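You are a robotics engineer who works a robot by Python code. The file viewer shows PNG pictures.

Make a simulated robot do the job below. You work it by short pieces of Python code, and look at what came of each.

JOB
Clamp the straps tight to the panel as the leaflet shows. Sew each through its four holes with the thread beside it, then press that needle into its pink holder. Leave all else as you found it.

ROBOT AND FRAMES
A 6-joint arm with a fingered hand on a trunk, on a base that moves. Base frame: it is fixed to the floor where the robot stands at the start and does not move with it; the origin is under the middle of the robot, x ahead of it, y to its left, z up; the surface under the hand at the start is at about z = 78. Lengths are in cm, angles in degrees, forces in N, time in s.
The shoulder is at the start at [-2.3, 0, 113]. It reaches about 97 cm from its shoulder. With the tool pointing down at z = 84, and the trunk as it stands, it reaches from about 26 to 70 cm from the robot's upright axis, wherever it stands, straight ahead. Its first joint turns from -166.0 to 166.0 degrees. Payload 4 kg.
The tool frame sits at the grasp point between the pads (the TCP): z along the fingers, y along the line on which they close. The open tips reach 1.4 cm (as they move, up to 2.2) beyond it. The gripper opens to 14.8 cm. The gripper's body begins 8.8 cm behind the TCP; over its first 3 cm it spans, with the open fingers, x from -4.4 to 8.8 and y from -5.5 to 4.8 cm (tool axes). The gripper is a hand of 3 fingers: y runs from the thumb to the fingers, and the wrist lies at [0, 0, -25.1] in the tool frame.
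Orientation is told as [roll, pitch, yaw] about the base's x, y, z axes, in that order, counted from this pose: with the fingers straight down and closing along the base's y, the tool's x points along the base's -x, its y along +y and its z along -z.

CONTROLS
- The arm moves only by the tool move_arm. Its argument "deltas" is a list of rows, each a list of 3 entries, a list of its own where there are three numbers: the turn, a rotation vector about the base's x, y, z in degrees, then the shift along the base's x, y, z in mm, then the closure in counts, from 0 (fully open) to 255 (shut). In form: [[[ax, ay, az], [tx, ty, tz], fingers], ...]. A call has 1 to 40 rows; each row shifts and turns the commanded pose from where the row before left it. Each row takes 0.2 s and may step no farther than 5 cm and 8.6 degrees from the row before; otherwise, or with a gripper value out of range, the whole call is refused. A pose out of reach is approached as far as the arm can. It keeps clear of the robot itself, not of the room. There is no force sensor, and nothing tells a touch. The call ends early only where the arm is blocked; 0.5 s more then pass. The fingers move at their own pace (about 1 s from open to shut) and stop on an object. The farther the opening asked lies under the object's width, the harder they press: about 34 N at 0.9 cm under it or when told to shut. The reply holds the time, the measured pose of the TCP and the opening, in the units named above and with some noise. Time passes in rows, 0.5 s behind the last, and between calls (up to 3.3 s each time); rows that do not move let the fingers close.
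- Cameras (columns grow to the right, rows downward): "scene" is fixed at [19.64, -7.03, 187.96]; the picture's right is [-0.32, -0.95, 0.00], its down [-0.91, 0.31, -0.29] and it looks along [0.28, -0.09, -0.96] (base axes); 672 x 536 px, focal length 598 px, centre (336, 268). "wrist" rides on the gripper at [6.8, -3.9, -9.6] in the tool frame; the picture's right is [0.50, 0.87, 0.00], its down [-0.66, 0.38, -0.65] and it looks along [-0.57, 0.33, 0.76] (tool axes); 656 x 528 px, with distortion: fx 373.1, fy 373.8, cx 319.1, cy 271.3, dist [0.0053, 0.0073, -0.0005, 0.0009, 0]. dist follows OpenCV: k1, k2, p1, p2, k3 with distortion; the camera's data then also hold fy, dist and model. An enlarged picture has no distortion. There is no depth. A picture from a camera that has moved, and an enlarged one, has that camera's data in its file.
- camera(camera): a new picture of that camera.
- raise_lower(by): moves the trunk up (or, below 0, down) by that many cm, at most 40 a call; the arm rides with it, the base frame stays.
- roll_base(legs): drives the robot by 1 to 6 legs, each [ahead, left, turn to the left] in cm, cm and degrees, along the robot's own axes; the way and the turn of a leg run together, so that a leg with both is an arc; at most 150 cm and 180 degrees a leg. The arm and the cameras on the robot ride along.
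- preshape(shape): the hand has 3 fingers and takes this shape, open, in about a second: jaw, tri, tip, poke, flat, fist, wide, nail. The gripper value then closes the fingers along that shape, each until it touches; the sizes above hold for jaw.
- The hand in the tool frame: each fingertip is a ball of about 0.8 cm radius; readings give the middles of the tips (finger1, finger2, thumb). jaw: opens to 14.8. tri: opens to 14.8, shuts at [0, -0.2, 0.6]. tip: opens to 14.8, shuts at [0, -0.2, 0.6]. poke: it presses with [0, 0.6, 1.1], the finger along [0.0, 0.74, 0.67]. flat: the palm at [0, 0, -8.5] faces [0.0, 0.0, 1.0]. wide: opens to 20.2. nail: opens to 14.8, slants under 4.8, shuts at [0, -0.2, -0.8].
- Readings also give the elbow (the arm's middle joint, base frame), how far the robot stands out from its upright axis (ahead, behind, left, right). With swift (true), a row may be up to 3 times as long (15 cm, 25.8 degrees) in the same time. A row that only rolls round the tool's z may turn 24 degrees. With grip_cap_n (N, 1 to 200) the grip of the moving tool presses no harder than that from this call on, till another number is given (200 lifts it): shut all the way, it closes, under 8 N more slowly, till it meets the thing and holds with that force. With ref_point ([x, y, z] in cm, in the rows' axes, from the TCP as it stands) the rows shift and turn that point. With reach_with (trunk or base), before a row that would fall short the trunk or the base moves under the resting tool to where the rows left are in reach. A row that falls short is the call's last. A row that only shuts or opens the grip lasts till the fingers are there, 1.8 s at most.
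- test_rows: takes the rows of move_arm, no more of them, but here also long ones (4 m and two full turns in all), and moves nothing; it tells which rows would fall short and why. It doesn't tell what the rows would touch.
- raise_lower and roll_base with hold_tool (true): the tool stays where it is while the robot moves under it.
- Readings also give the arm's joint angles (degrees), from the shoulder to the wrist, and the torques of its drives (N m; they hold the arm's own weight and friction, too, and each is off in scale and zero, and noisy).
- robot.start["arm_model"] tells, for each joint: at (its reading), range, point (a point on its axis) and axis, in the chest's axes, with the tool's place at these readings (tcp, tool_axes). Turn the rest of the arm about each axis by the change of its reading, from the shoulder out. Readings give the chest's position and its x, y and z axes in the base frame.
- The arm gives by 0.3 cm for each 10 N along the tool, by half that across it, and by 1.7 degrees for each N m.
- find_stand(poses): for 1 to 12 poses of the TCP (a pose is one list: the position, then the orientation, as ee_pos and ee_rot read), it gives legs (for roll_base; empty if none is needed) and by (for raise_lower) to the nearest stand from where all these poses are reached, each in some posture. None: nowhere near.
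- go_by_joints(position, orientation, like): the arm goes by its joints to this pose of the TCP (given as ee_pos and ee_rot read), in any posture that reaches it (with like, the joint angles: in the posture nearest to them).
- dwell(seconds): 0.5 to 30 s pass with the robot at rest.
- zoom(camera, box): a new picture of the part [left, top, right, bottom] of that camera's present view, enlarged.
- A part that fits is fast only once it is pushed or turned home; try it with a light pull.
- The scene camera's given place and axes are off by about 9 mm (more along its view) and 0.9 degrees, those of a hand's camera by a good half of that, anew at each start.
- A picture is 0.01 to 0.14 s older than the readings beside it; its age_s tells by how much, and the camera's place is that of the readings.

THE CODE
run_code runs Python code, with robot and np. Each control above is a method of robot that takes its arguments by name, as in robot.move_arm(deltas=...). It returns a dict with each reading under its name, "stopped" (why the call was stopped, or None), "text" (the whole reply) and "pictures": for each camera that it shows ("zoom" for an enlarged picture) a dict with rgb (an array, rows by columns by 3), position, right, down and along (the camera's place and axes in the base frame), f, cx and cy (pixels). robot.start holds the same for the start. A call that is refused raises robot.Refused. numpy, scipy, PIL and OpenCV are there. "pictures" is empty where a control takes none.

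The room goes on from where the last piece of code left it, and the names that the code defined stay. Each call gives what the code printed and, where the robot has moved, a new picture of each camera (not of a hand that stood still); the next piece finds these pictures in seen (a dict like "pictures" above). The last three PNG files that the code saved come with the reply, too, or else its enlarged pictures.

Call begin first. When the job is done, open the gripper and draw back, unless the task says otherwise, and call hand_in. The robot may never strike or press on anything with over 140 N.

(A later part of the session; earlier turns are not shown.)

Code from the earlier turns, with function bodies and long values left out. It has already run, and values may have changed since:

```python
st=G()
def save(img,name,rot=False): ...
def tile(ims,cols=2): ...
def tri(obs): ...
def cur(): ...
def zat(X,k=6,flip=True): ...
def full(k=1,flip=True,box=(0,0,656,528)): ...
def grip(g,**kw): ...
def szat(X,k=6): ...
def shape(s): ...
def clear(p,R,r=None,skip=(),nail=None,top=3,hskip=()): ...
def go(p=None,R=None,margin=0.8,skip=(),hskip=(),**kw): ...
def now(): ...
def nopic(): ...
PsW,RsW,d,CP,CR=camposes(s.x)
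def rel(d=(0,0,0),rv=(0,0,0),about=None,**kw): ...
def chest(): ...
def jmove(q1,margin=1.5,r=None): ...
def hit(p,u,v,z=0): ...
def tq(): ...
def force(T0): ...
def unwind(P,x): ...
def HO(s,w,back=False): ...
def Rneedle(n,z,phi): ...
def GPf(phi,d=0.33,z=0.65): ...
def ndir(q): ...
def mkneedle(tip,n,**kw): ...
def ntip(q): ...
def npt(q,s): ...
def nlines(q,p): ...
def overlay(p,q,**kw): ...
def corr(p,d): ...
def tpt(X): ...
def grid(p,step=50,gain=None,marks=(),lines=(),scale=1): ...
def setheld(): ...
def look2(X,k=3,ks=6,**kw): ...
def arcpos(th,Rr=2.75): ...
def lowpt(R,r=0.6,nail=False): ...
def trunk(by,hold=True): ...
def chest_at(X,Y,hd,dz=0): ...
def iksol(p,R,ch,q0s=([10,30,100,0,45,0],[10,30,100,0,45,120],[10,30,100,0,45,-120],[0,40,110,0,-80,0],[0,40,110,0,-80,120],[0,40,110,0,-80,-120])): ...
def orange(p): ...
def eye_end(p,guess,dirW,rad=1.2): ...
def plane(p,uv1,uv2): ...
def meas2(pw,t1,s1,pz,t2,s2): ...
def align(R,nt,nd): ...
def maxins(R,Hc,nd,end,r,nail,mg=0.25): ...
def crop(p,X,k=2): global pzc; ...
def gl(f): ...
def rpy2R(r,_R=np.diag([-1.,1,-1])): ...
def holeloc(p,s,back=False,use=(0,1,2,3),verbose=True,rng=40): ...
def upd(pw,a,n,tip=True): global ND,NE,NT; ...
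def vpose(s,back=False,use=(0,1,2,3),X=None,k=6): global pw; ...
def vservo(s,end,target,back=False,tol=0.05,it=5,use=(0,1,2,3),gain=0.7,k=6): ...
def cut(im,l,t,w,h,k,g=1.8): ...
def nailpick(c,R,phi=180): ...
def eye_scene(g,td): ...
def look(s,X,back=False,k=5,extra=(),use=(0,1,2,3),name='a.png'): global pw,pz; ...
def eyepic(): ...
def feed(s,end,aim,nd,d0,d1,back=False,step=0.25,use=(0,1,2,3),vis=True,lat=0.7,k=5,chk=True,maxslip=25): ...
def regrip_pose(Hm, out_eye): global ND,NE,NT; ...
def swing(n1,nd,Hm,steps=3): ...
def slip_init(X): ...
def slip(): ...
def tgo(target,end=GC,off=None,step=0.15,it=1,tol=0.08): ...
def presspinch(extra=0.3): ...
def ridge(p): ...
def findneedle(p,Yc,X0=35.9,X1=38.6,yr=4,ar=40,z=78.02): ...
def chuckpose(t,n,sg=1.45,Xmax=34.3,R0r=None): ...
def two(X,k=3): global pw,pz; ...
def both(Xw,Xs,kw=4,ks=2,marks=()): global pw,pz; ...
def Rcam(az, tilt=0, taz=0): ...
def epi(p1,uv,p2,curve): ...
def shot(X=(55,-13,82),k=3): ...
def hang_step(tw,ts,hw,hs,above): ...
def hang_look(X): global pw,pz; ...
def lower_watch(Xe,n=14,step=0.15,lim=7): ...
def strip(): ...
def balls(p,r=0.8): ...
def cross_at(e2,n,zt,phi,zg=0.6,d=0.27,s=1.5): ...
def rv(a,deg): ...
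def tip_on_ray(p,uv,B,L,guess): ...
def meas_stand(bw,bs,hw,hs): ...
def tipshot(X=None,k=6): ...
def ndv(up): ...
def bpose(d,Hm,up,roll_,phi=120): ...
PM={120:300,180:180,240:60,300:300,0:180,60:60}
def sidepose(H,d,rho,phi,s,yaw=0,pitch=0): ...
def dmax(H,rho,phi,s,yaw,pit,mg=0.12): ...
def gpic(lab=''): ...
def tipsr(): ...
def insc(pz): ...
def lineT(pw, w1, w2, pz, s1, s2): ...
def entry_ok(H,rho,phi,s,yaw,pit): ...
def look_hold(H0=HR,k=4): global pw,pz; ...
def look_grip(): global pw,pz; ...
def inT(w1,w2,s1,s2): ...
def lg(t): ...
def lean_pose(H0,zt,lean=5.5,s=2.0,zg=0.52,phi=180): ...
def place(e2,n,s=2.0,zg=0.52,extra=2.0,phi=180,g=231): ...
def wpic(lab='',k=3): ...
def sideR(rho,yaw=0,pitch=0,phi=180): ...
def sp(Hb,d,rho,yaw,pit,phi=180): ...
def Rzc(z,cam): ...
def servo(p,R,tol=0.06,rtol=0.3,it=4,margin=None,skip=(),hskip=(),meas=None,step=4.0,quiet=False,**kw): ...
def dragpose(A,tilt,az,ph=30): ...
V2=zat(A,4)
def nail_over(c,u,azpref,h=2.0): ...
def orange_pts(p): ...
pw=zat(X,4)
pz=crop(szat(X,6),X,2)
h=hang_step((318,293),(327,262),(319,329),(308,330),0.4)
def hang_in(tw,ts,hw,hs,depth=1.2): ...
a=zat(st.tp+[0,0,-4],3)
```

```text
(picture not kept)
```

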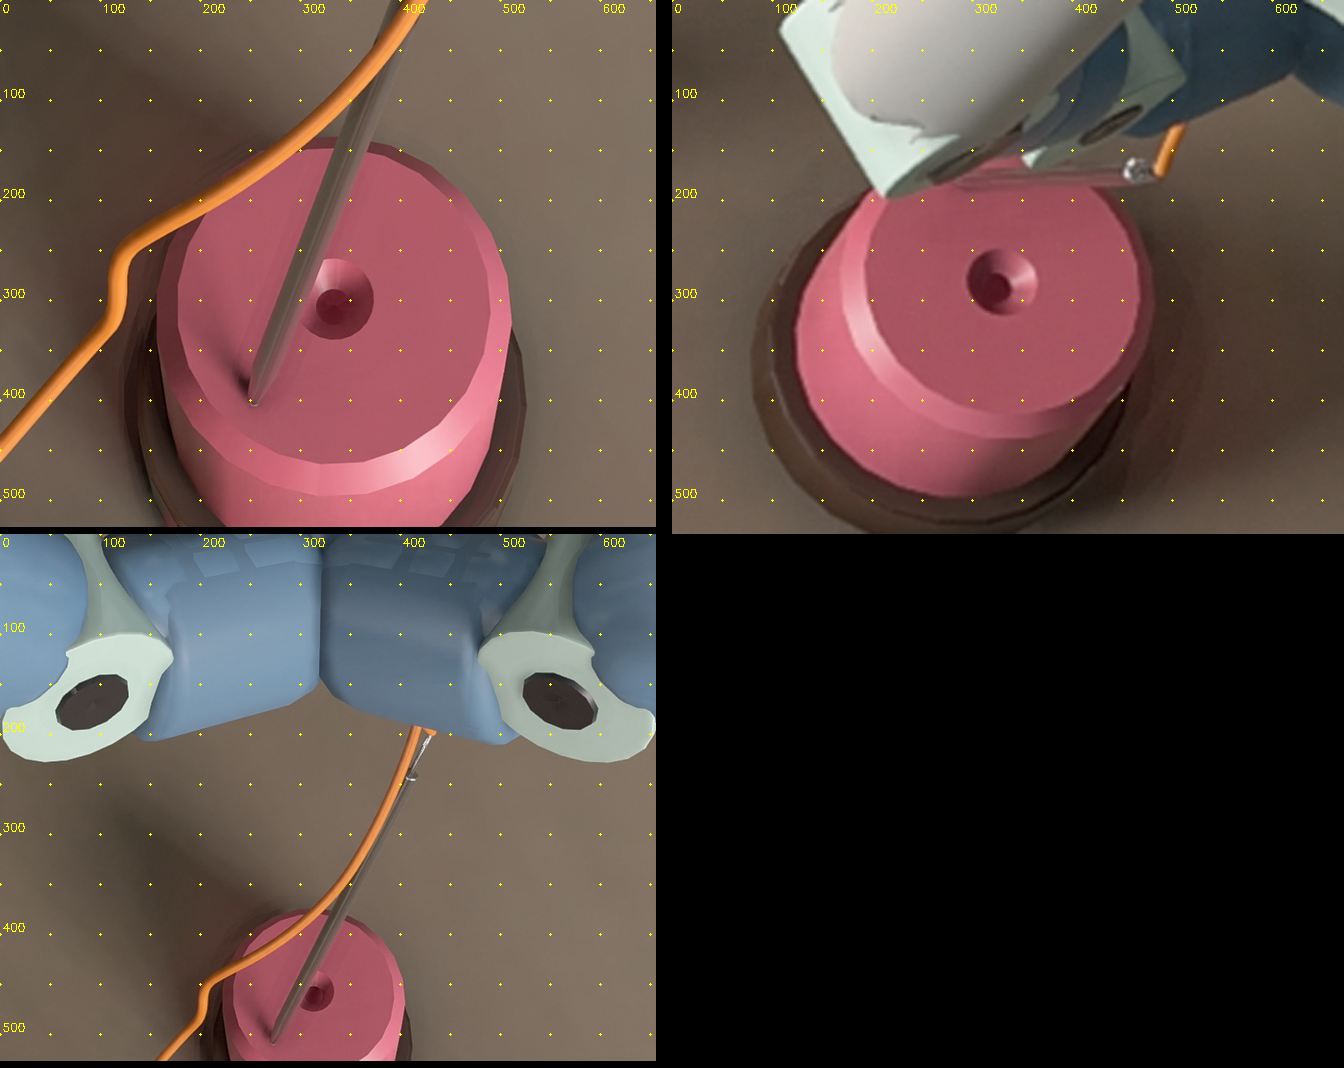

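```python
rel([0,0,0.75],step=0.1); robot.dwell(seconds=4); now(); hang_look(h+[0,0,0.5]); print(st.tp.round(2))
```

```text
[ 55.32 -18.97  93.08]
at 6407 s; pictures: scene, wrist, z.png, a.png
```

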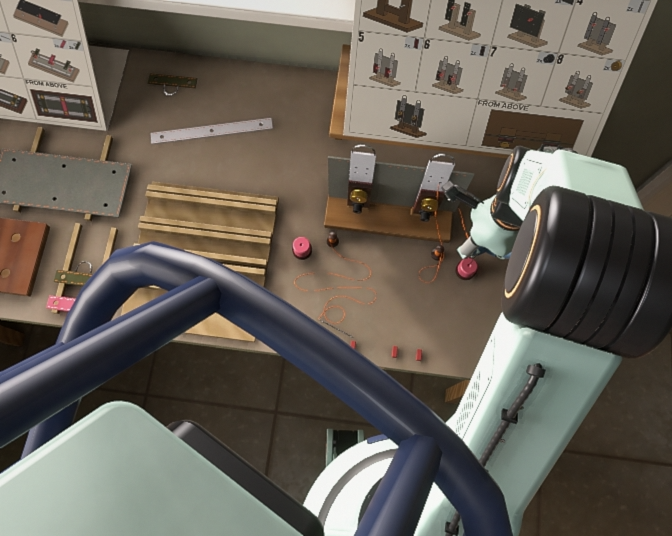

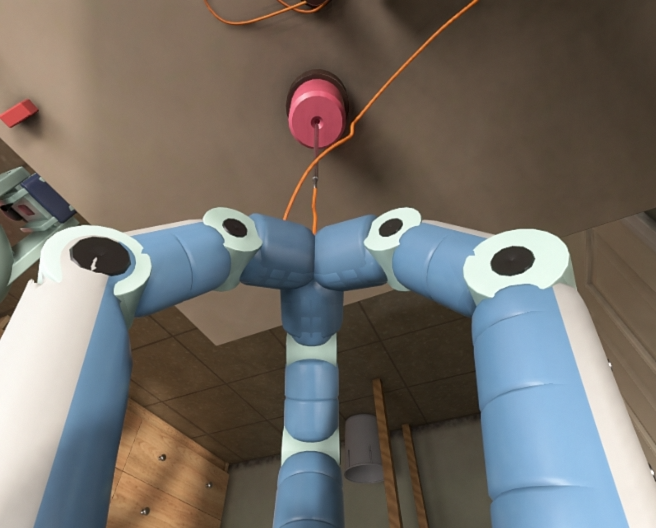

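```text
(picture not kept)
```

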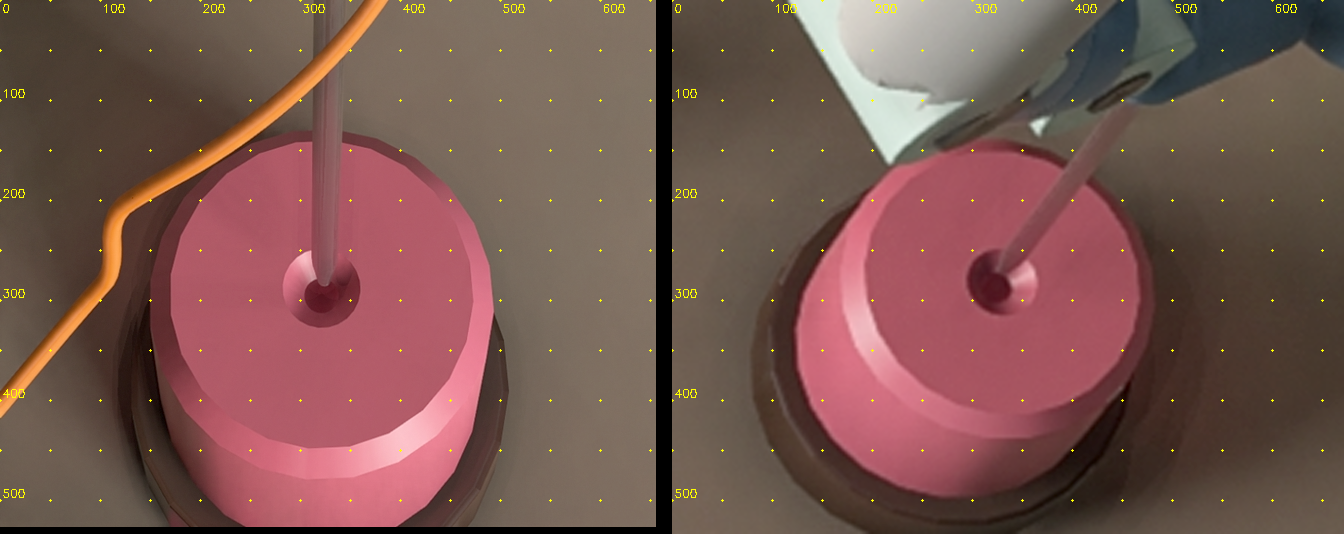

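```python
t,er=tri([(pw,324,286),(pz,327,270)]); hh,er=tri([(pw,321,288),(pz,330,283)]); d=hh-t; print(t.round(2),hh.round(2)); T=st.tp.copy()
rel([d[0]*0.6,d[1]*0.6,0],step=0.08); ims=[]
for i in range(4):
    rel([0,0,-0.28],step=0.07); now(); print((st.tp-T).round(2)); ims.append(grid(zat(hh+[0,0,2],5),gain=1.3)[:,164:492])
nopic(); save(tile(ims,4),'a.png')
```

```text
[ 55.51 -18.79  81.71] [ 55.49 -18.89  81.36]
[-0.01  0.02 -0.34]
[ 0.04 -0.19 -0.64]
[-0.09 -0.06 -0.87]
[-0.1  -0.13 -1.22]
at 6420 s; pictures: scene, wrist, z.png, a.png
```

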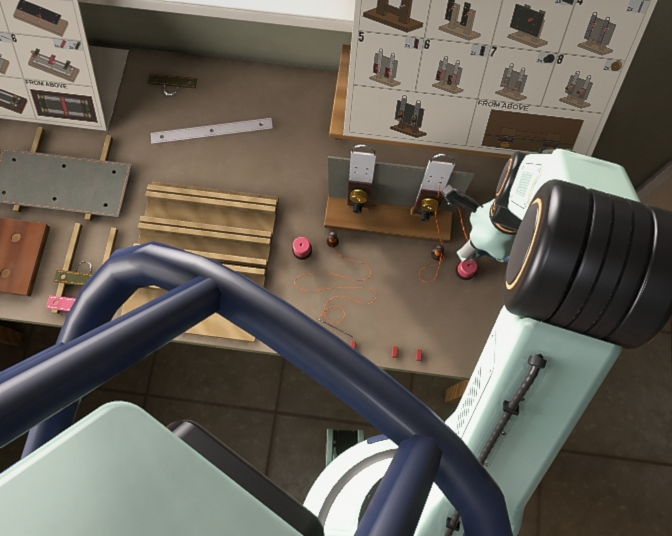

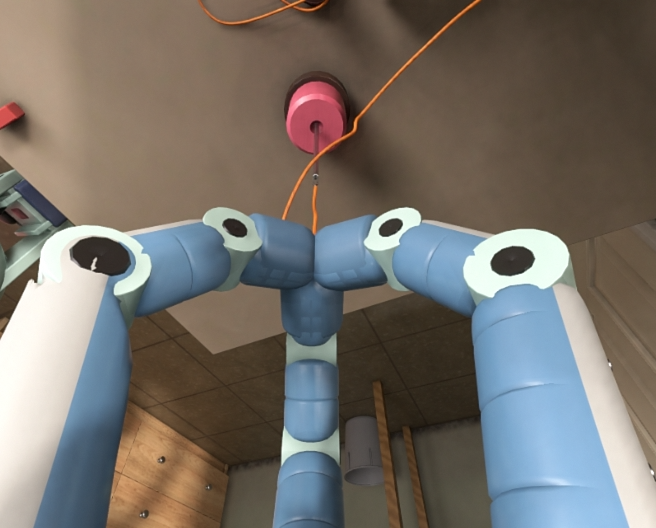

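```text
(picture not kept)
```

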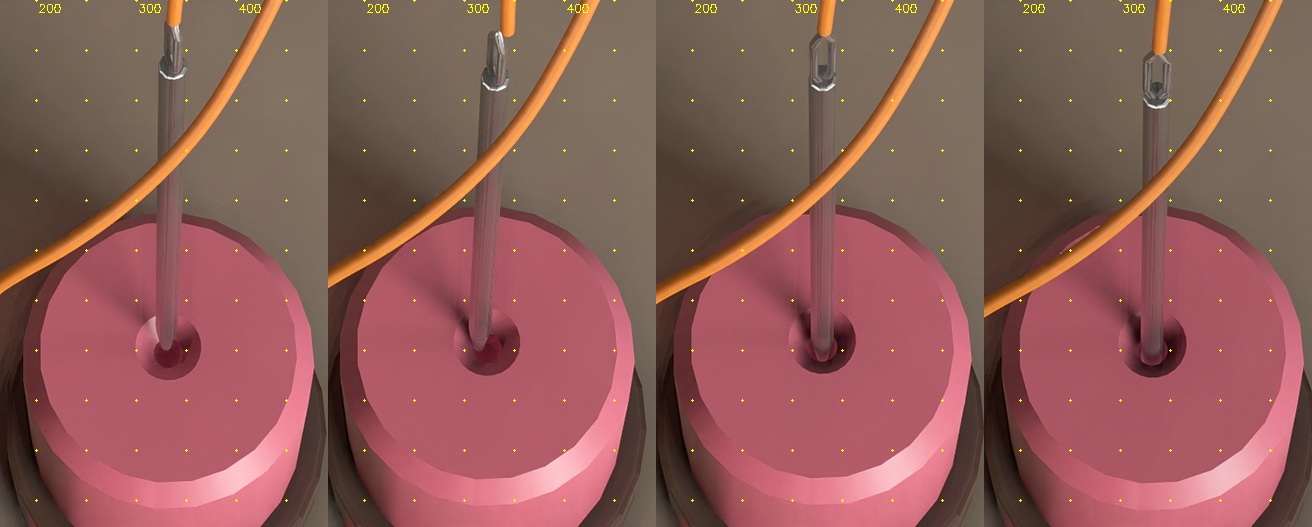

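```python
rel([0,0,-0.35],step=0.07); a=zat(hh+[0,0,2],5)
for g in (243,230,205): grip(g)
robot.dwell(seconds=1.5); now()
X=np.array([55.4,-18.8,86.5]); pw=zat(X,2.5); pz=crop(szat(X,6),X,2); nopic(); save(tile([grid(pw,gain=1.3),grid(pz,gain=1.3)]),'a.png')
```

```text
at 6430 s; pictures: scene, wrist, z.png, a.png
```

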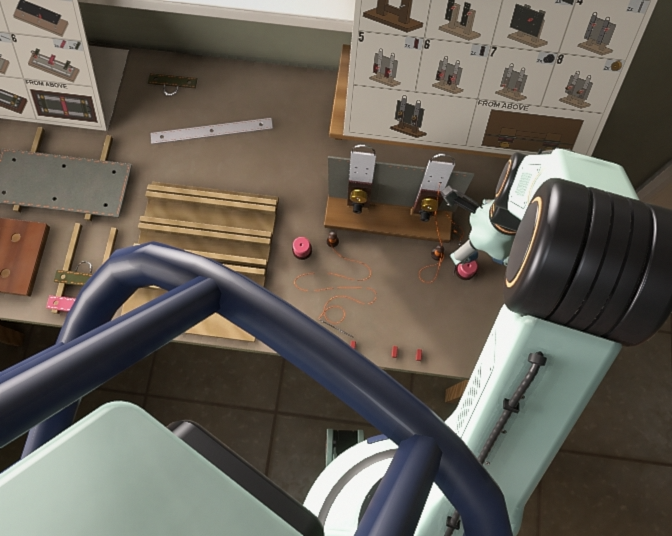

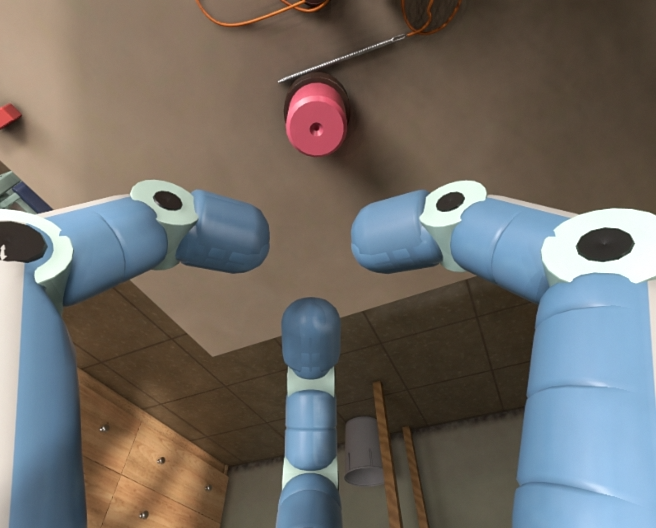

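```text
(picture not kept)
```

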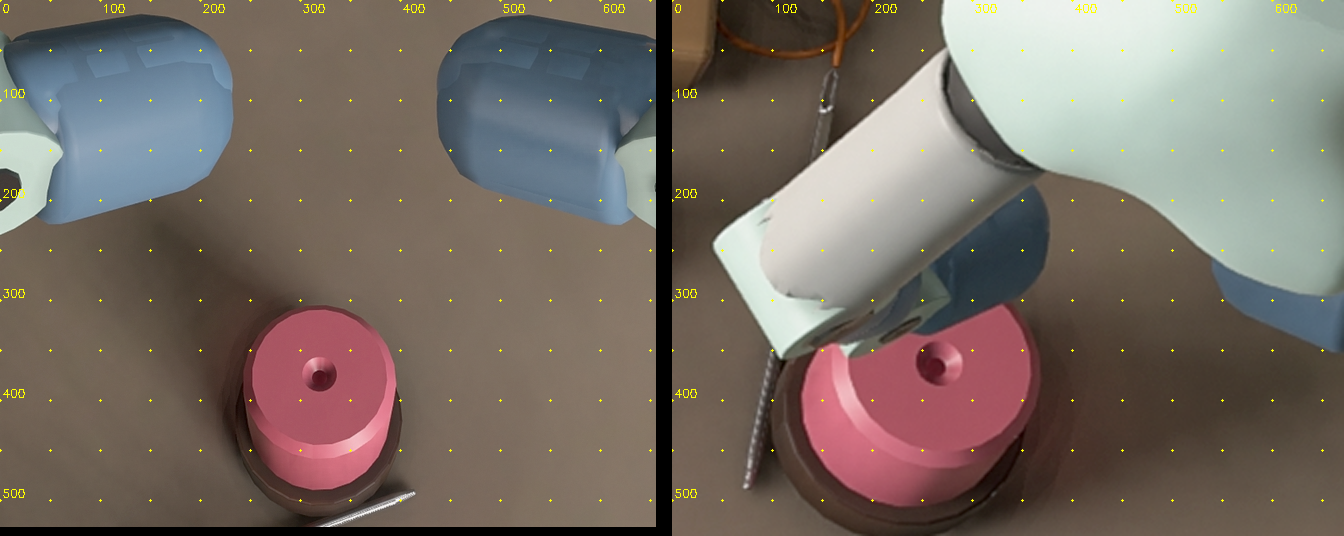

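```python
go([54,-24,95],quiet=True); now(); X=np.array([61,-17.5,78]); pw=zat(X,2.5); b=szat(X,5); nopic(); save(tile([grid(a,gain=1.3),grid(pw,gain=1.5),grid(b,gain=1.4)]),'a.png')
```

```text
at 6435 s; pictures: scene, wrist, z.png, a.png
```

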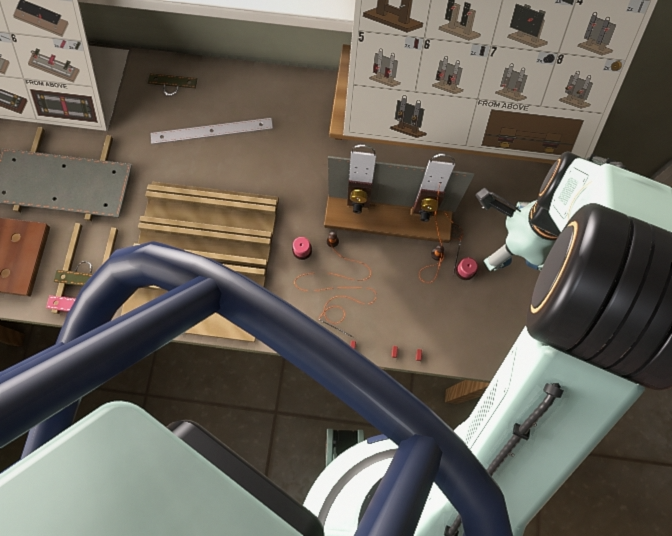

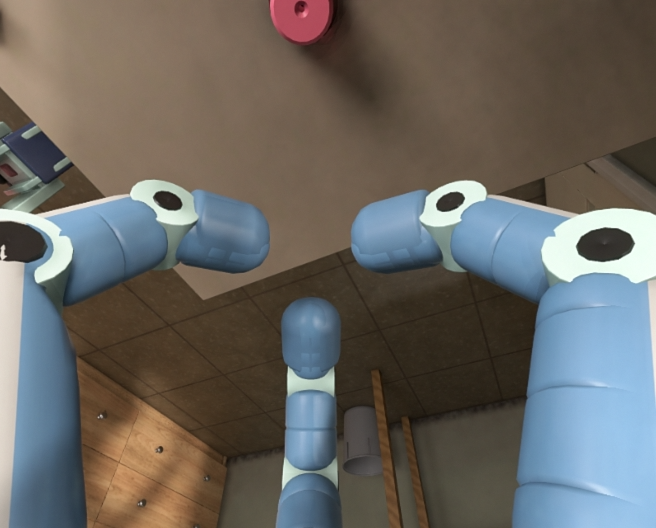

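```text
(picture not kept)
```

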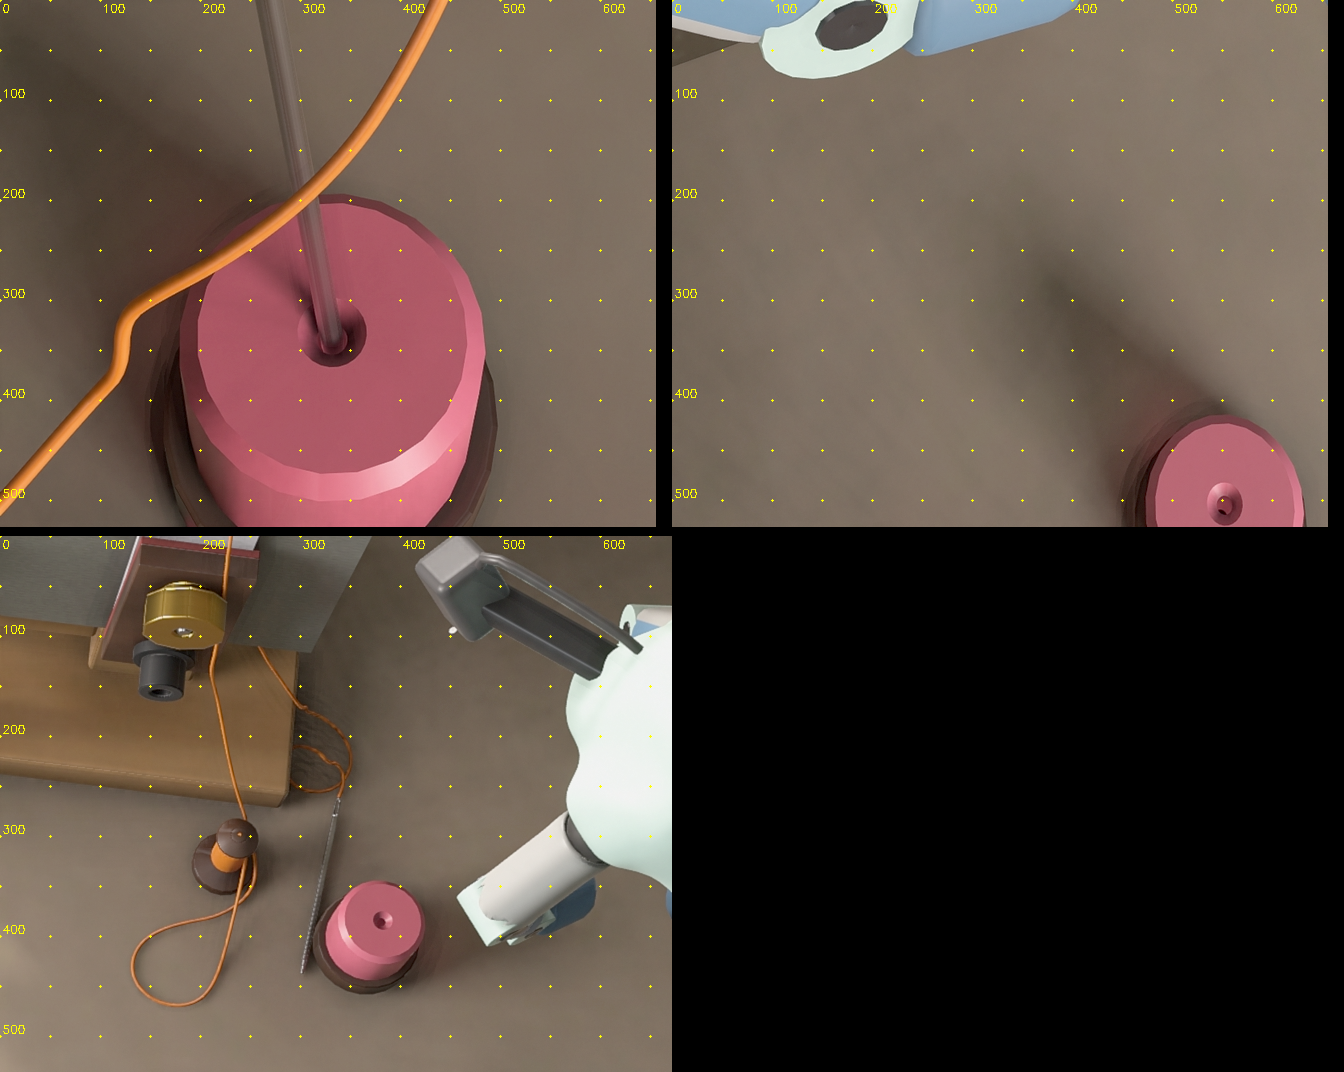

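```python
shape('jaw'); grip(250,grip_cap_n=3); b=szat([62,-17.3,78],6); bz=crop(b,np.array([62.3,-17.0,78]),2)
A=np.array([62.2,-17.3,77.9]); best=[]
for tilt in(25,32,40):
  for az in(240,270,300):
    for ph in(30,150,270):
        p_,R_,b_=dragpose(A,tilt,az,ph); c=clear(p_,R_,r=0.9,skip=('table',),top=1)[0]; s=iksol(p_,R_,chest(),q0s=[[30,40,110,60,40,0]])
        if s: best.append((c[0],tilt,az,ph,c[1:],s[0]))
best.sort(key=lambda x:-x[0]); [print(x) for x in best[:10]]
nopic(); save(grid(bz,gain=1.5,marks=[A]),'a.png')
```

```text
(-0.14, 40, 270, 30, ('jigbase', 'f2tip'), ([26.0, 59.0, 90.0, 48.0, 56.0, 87.0], 57))
(-0.14, 40, 270, 150, ('jigbase', 'f1tip'), ([26.0, 59.0, 90.0, 48.0, 56.0, -33.0], 57))
(-0.14, 40, 270, 270, ('jigbase', 'f1tip'), ([26.0, 59.0, 90.0, 48.0, 56.0, -153.0], 19))
(-0.26, 32, 270, 30, ('jigbase', 'f2tip'), ([23.0, 56.0, 94.0, 45.0, 48.0, 91.0], 53))
(-0.26, 32, 270, 150, ('PJ', 'cam'), ([23.0, 56.0, 94.0, 45.0, 48.0, -29.0], 53))
(-0.26, 32, 270, 270, ('jigbase', 'f1tip'), ([23.0, 56.0, 94.0, 45.0, 48.0, -149.0], 23))
(-0.34, 25, 270, 30, ('jigbase', 'f2tip'), ([20.0, 53.0, 97.0, 41.0, 41.0, 96.0], 50))
(-0.34, 25, 270, 270, ('jigbase', 'f1tip'), ([20.0, 53.0, 97.0, 41.0, 41.0, -144.0], 28))
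(-0.38, 25, 270, 150, ('PJ', 'cam'), ([20.0, 53.0, 97.0, 41.0, 41.0, -24.0], 50))
(-0.47, 40, 240, 30, ('jigbase', 'f2tip'), ([27.0, 54.0, 108.0, 80.0, 43.0, 80.0], 39))
at 6445 s; pictures: scene, wrist, z.png, a.png
```

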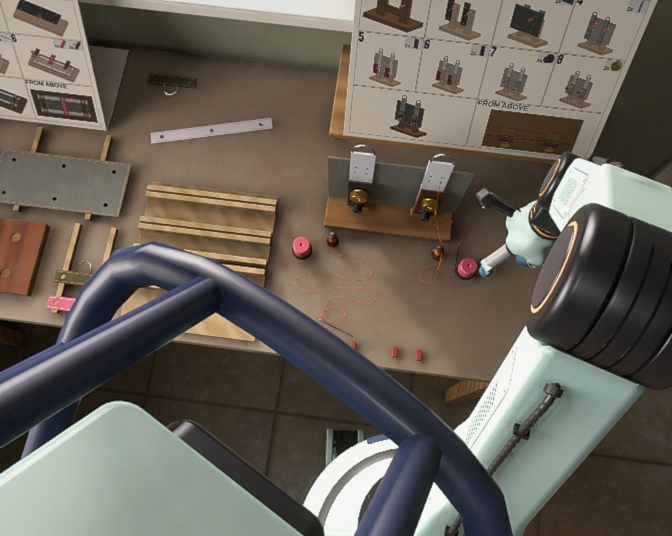

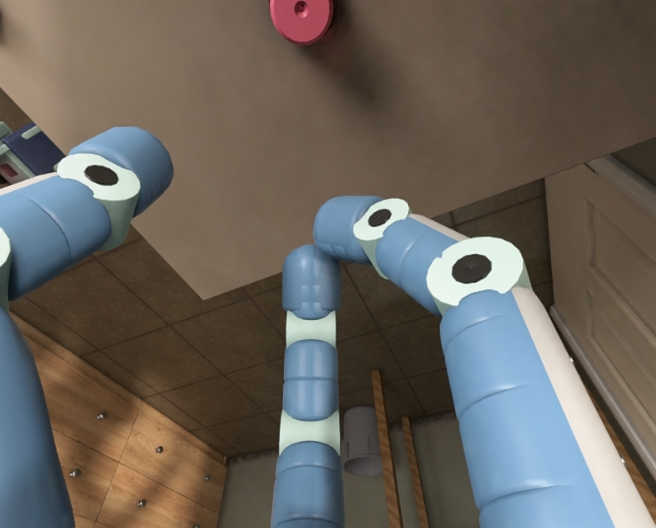

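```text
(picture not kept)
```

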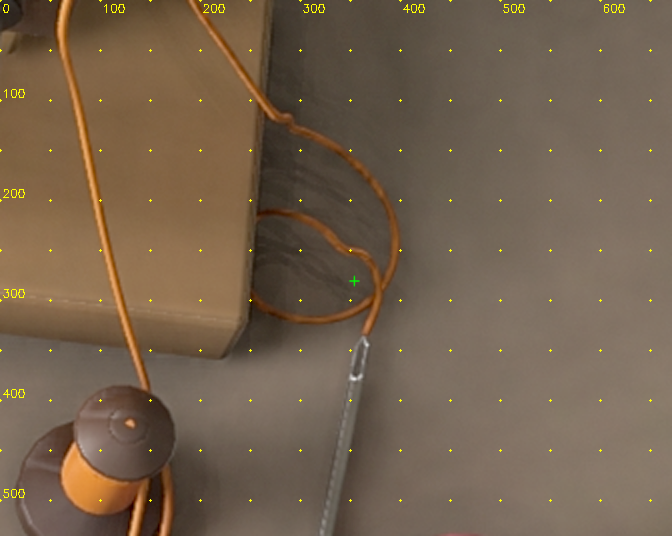

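```python
now(); print(tipsr()); grip(180,grip_cap_n=5); now(); print(tipsr()); grip(250); now(); print(tipsr())
assert max(tipsr()[0])<1.2
A=hit(bz,377,280,78.0); A[2]=77.9; print(A.round(2))
p5,R5,b5=dragpose(A,42,270,30); print(clear(p5,R5,r=0.9,skip=('table',)))
sol=iksol(p5+[-2,-8,9],R5,chest(),q0s=[[30,50,100,50,50,90]]); jmove(np.array(sol[0][0])); now()
go(p5+[0,-1.5,2.0],R5,quiet=True,margin=0.4,step=2); now(); V2=zat(A,3); nopic(); save(grid(V2,gain=1.6,marks=[A+[0,0,0.1]]),'a.png')
```

```text
([1.02, 0.85, 0.95], [0.63, 0.57, 0.63])
([3.01, 2.92, 2.93], [0.64, 0.6, 0.56])
([0.99, 1.09, 0.87], [0.74, 0.59, 0.63])
[ 62.22 -17.65  77.9 ]
[(0.24, 'jigbase', 'f2tip'), (1.4, 'legR', 'cam'), (1.79, 'holdR', 'f21')]
t 6457.3 W [ 60.46 -25.88  88.35] [-23.9 -34.9 127.9] w 0.14 J [35, 52, 88, 40, 68, 90]
Traceback (most recent call last):
  File "code512", line 6, in <module>
    go(p5+[0,-1.5,2.0],R5,quiet=True,margin=0.4,step=2); now(); V2=zat(A,3); nopic(); save(grid(V2,gain=1.6,marks=[A+[0,0,0.1]]),'a.png')
    ~~^^^^^^^^^^^^^^^^^^^^^^^^^^^^^^^^^^^^^^^^^^^^^^^^^
  File "code30", line 48, in go
    if c[0]<margin: raise RuntimeError('clearance %s'%(c,))
                    ^^^^^^^^^^^^^^^^^^^^^^^^^^^^^^^^^^^^^^^
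RuntimeError: clearance (-0.28, 'leaflet', 'cam')
at 6458 s; pictures: scene, wrist
```

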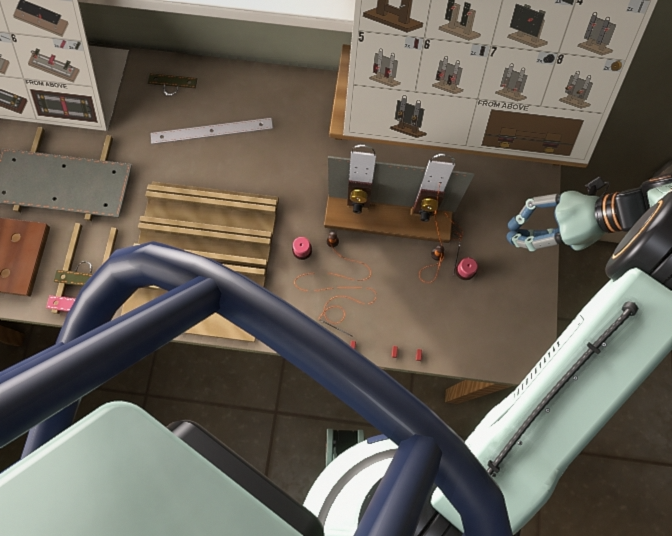

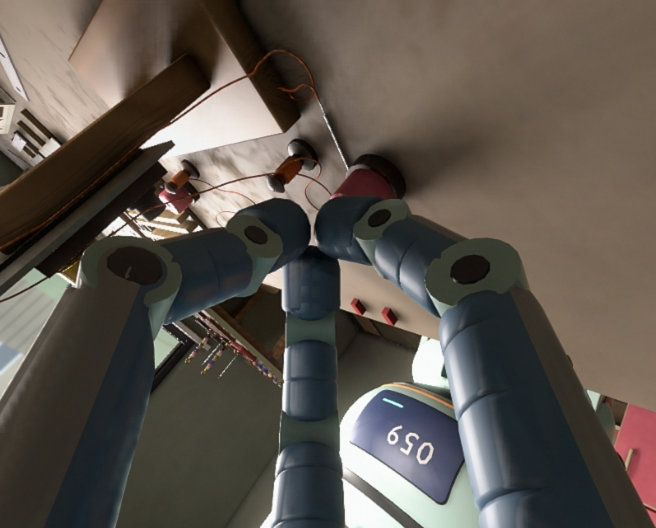

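```python
go(p5+[-2,-2.5,2.0],R5,quiet=True,margin=0.4,step=2); go(p5+[0,-0.3,1.0],R5,quiet=True,margin=0.2,step=1); now(); V2=zat(A,3)
def drag(A,b5,vec,n=3):
    now(); rel(np.r_[(A-tpt(b5))[:2],0],step=0.3); now(); T0=tq()
    rel([0,0,78.98-tpt(b5)[2]],step=0.25); rel([0,0,-0.16],step=0.1); now(); print(tpt(b5).round(2),force(T0).round(1))
    for i in range(n): rel(np.array(vec)/n,step=0.5); now(); print(tpt(b5).round(2),force(T0).round(1))
    rel([0,0,2],step=0.5)
drag(A,b5,[-0.3,-11,0],4); rel([-4,0,0],step=1); rel([-2,-2,8],step=2); now()
b=szat([62,-23,78],4); nopic(); save(tile([grid(V2,gain=1.6,marks=[A]),grid(b,gain=1.4)]),'a.png')
```

```text
[ 62.31 -17.81  78.92] [2.6 0.9 2.6]
[ 62.15 -20.53  78.86] [1.5 2.1 3.9]
[ 62.18 -23.22  78.95] [0.5 2.8 5.3]
[ 62.05 -25.85  78.94] [-0.7  3.5  5.1]
[ 62.03 -28.6   79.05] [0.  3.  2.1]
at 6485 s; pictures: scene, wrist, z.png, a.png
```

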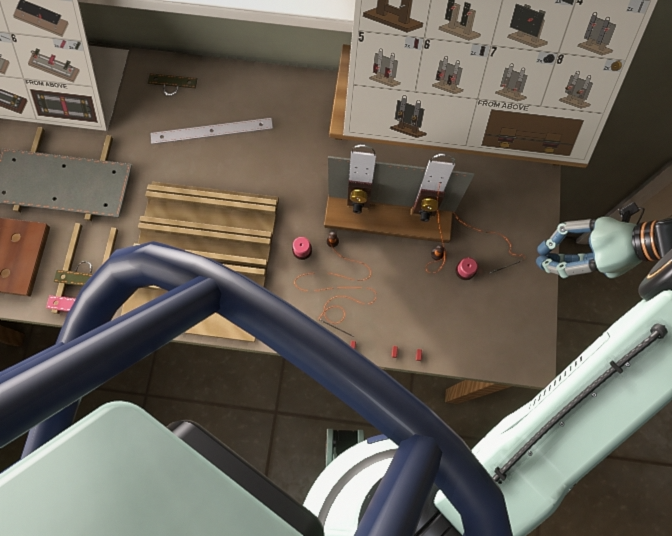

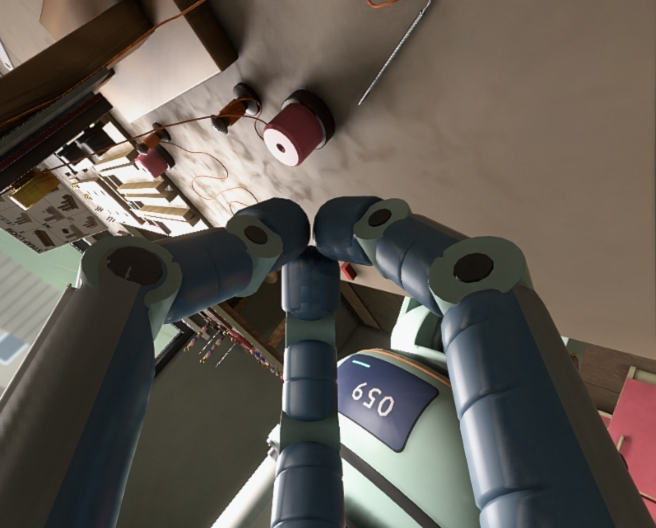

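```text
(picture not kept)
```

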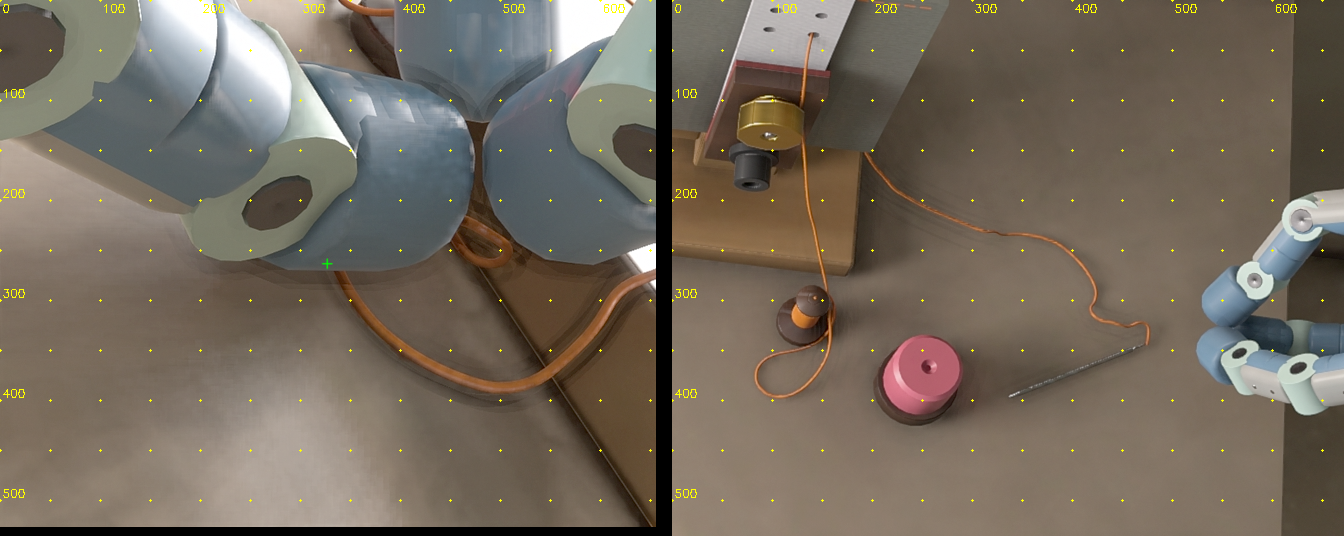

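```python
P=[hit(b,x-672,y,77.98) for x,y in [(1092,314),(1096,292)]]; print(np.round(P,2))
sol=iksol([56,-27,93],Rcam(70),chest()); jmove(np.array([s for s in sol if s[0][4]>0][0][0])); now(); shape('nail'); grip(215,grip_cap_n=5)
def thread_near(c0,rad=0.4):
    now(); p=zat(c0,3); u_,v_=orange_pts(p); Q=np.array([hit(p,a,b_,77.98) for a,b_ in zip(u_[::5],v_[::5])]); k=np.argmin(np.linalg.norm(Q-c0,axis=1)); return Q[np.linalg.norm(Q-Q[k],axis=1)<rad].mean(0),p
def table_pinch(c0,u,azpref=60):
    gN=nail_over(c0,u,azpref,h=2.5); c,p=thread_near(c0); print('thread',c0.round(2),c.round(2)); d=c-tpt(gN)
    cl=clear(st.tp+[d[0],d[1],78-st.tp[2]],st.tR,skip=('table',)); assert cl[0][0]>0.2,cl
    grip(226); rel([d[0],d[1],-1.4],step=0.7); now(); d=c-tpt(gN); rel([d[0],d[1],-0.5],step=0.3); now(); a0=zat(c,3)
    presspinch(0.3); rel([0,0,2.5],step=0.4); now(); a2=zat(st.tp+[0,0,-2],2); return [grid(a0,gain=1.5,marks=[c]),grid(a2,gain=1.5)]
ims=table_pinch((P[0]+P[1])/2,P[1]-P[0]); nopic(); save(tile(ims),'a.png')
```

```text
[[ 60.22 -27.11  77.98]
 [ 61.35 -27.24  77.98]]
t 6492.6 W [ 55.67 -27.34  92.85] [   0.2   -0.1 -139.9] w 0.19 J [23, 28, 114, 4, 33, 26]
60 [(2.17, 'PJ', 'cam'), (2.23, 'holdR', 'th1'), (5.14, 'BR', 'cam')]
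thread [ 60.78 -27.18  77.98] [ 57.74 -24.83  77.98]
Traceback (most recent call last):
  File "code514", line 10, in <module>
    ims=table_pinch((P[0]+P[1])/2,P[1]-P[0]); nopic(); save(tile(ims),'a.png')
  File "code514", line 7, in table_pinch
    cl=clear(st.tp+[d[0],d[1],78-st.tp[2]],st.tR,skip=('table',)); assert cl[0][0]>0.2,cl
                                                                          ^^^^^^^^^^^^
AssertionError: [(0.06, 'holdR', 'th1'), (3.23, 'PJ', 'cam'), (4.0, 'BR', 'cam')]
at 6501 s; pictures: scene, wrist, 9119_zoom.png
```

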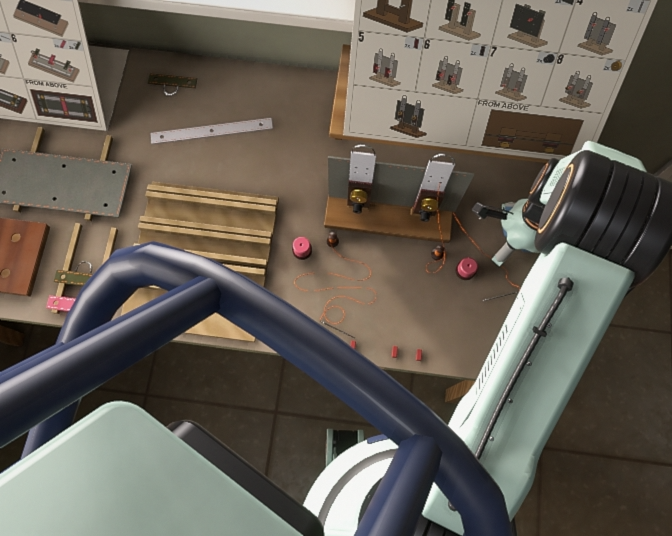

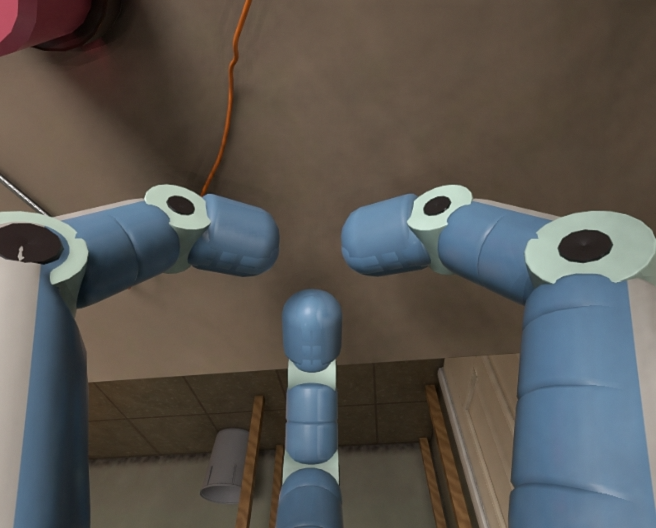

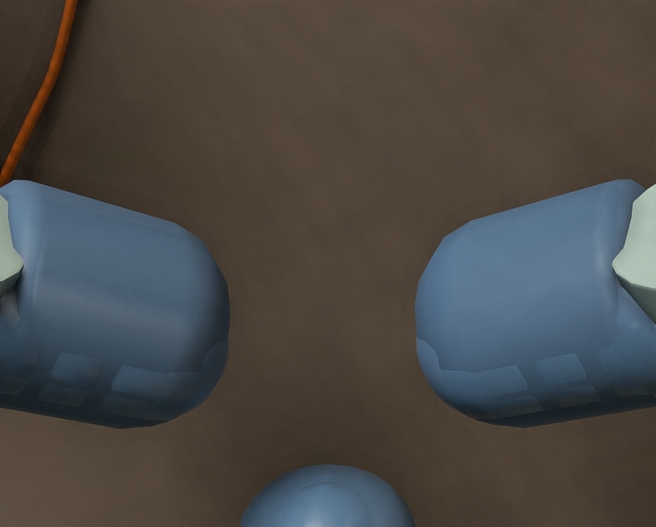

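```python
from scipy.sparse import coo_matrix
from scipy.sparse.csgraph import dijkstra, connected_components
from scipy.spatial import cKDTree
def thread_pts(p,z=77.98):
    I=p['rgb'].astype(int); m=(I[...,0]>1.5*I[...,1])&(I[...,0]>2.1*I[...,2])&(I[...,0]>60)&(I[...,1]>1.25*I[...,2]); v,u=np.nonzero(m)
    D=p['along']+np.outer((u-p['cx'])/p['f'],p['right'])+np.outer((v-p['cy'])/p['f'],p['down']); ok=D[:,2]<-0.2; D=D[ok]
    Q=p['position']+D*((z-p['position'][2])/D[:,2])[:,None]; Q=np.unique(np.round(Q/0.06).astype(int),axis=0)*0.06; Q[:,2]=z; return Q
def thread_end(p,guess,anchor,s=3.0):
    Q=thread_pts(p); T=cKDTree(Q); pr=T.query_pairs(0.3,output_type='ndarray'); w=np.linalg.norm(Q[pr[:,0]]-Q[pr[:,1]],axis=1); Gm=coo_matrix((w,(pr[:,0],pr[:,1])),shape=(len(Q),)*2)
    nc,lab=connected_components(Gm,directed=False); big=np.array([(lab==l).sum()>60 for l in range(nc)])[lab]; k=np.argmin(np.linalg.norm(Q-guess,axis=1)+1e3*~big); comp=lab==lab[k]
    a=np.argmin(np.linalg.norm(Q-anchor,axis=1)+1e3*~comp); d=dijkstra(Gm,directed=False,indices=a); d[~comp]=-1; e=np.argmax(d); de=dijkstra(Gm,directed=False,indices=e)
    f=lambda t:Q[np.abs(de-t)<0.12].mean(0)
    return Q[e],f(s),f(s+0.7)-f(s-0.7),d.max()
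go([53,-27,86],quiet=True); now(); p=full(); e,c,u,L=thread_end(p,np.array([54,-28,78]),np.array([64,-14,78])); print(e.round(2),c.round(2),u.round(2),L)
robot.dwell(seconds=2); now(); p=full(); e,c,u,L=thread_end(p,e,np.array([64,-14,78])); print(e.round(2),c.round(2),u.round(2),L)
nopic(); save(grid(p,gain=1.4,marks=[e,c]),'a.png')
```

```text
[ 51.06 -28.62  77.98] [ 53.12 -26.49  77.98] [1.09 0.86 0.  ] 10.387773245631136
[ 50.7  -28.14  77.98] [ 52.77 -26.09  77.98] [1.14 0.83 0.  ] 10.224199478479669
at 6509 s; pictures: scene, wrist, z.png, a.png
```

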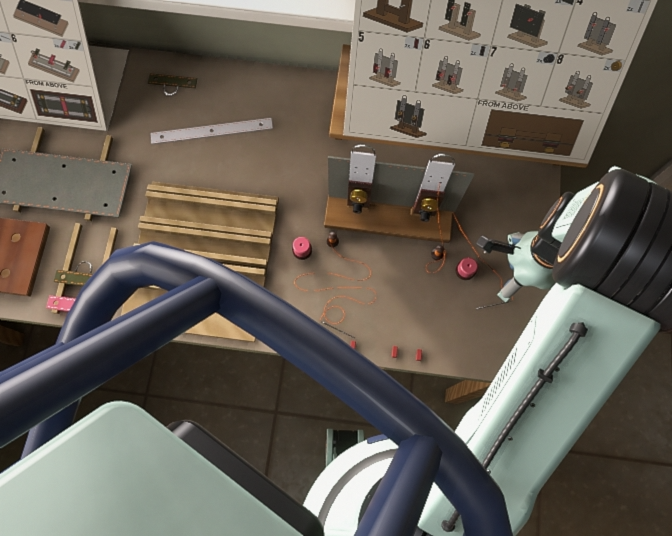

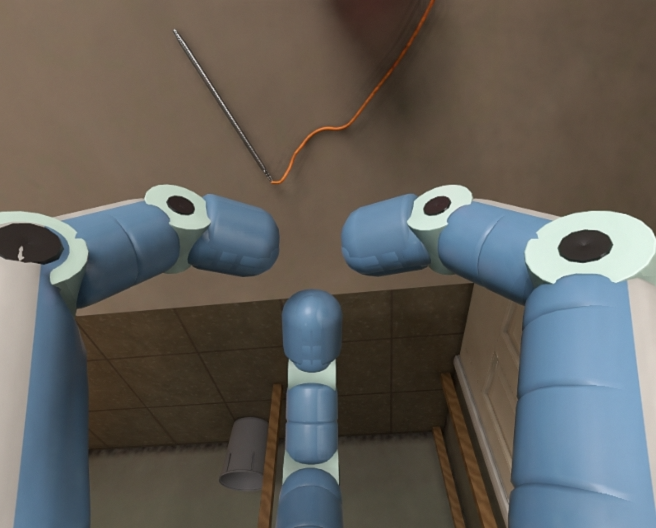

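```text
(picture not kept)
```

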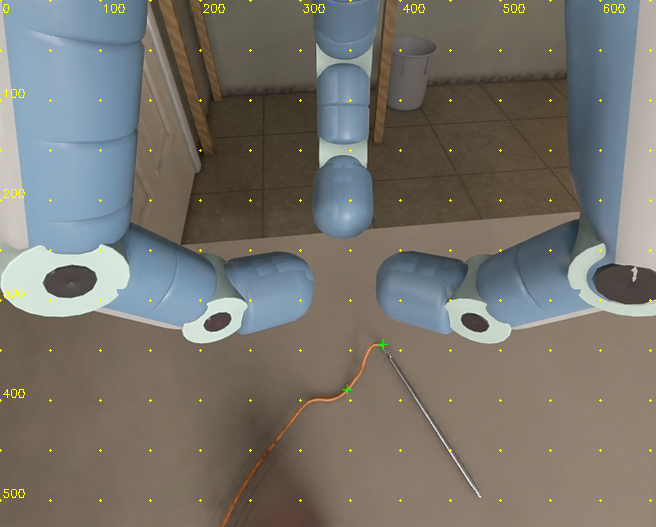

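```python
def Rpinch(u,azpref):
    u=np.array([u[0],u[1],0.]); u/=np.linalg.norm(u); best=None
    for ph in range(0,360,60):
        R_=Rneedle(u,[0,0,-1],ph); cam=R_@CP; da=abs((np.degrees(np.arctan2(cam[1],cam[0]))-azpref+180)%360-180)
        if best is None or da<best[0]: best=(da,ph,R_)
    return best[2],GPf(PM[best[1]],0.2,0)
def auto_pinch(guess,anchor,s=2.3,azpref=80,lead=2.2):
    now(); e,c,u,L=thread_end(full(),guess,anchor,s); R_,g_=Rpinch(u,azpref)
    go(np.r_[c[:2],84.0]-R_@g_,R_,quiet=True,margin=0.5); grip(218,grip_cap_n=5)
    now(); t1=st.last['t']; e1,c1,u,L=thread_end(full(),e,anchor,s); robot.dwell(seconds=0.5); now(); t2=st.last['t']; p=full(); e2_,c2,u,L=thread_end(p,e1,anchor,s)
    v=(c2-c1)/(t2-t1); v*=min(1,0.35/(np.linalg.norm(v)+1e-6)); c=c2+v*lead; print('end',e2_.round(2),'pinch',c.round(2),'v',v.round(2),'L %.1f'%L)
    d=c-tpt(g_); cl=clear(st.tp+[d[0],d[1],78-st.tp[2]],st.tR,skip=('table',)); assert cl[0][0]>0.2,cl
    off=cur()[0]-st.tp; rel([d[0],d[1],78.7-st.tp[2]],step=1.5); now(); d=c-tpt(g_); T0=tq(); rel([d[0],d[1],77.72-st.tp[2]],step=0.33); grip(255,grip_cap_n=5); robot.dwell(seconds=0.5); now(); print(st.tp.round(2),force(T0).round(1),tipsr())
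    rel([0,0,2.5],step=0.4); now(); a2=zat(st.tp+[0,0,-2],2); return [grid(p,gain=1.4,marks=[e2_,c]),grid(a2,gain=1.5)]
ims=auto_pinch(e,np.array([64,-14,78])); nopic(); save(tile(ims),'a.png')
```

```text
end [ 49.32 -27.    77.98] pinch [ 51.14 -25.61  77.98] v [-0.05  0.07  0.  ] L 10.1
[ 51.38 -25.84  78.09] [-1.2  2.  14.1] ([0.69, 0.88, 0.67], [-0.57, -0.51, -0.7])
at 6525 s; pictures: scene, wrist, z.png, a.png
```

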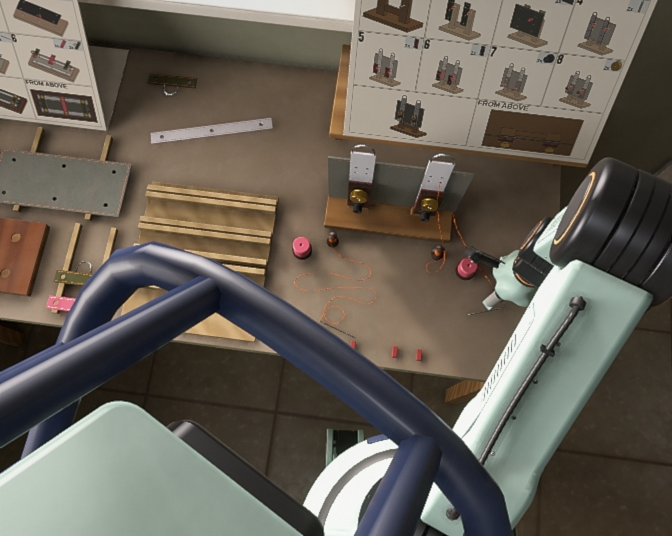

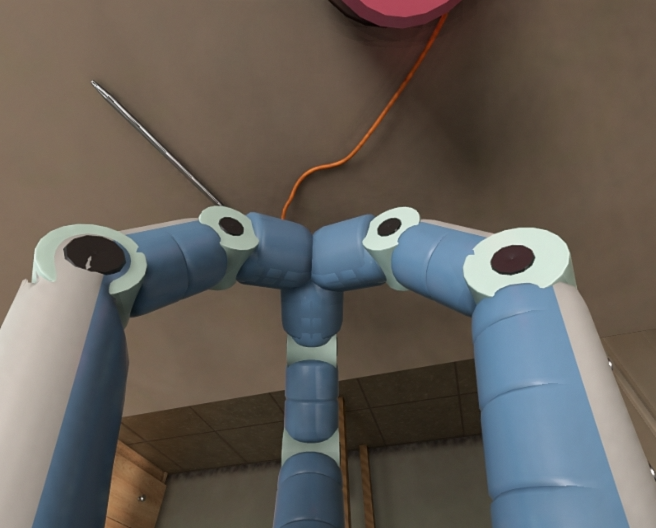

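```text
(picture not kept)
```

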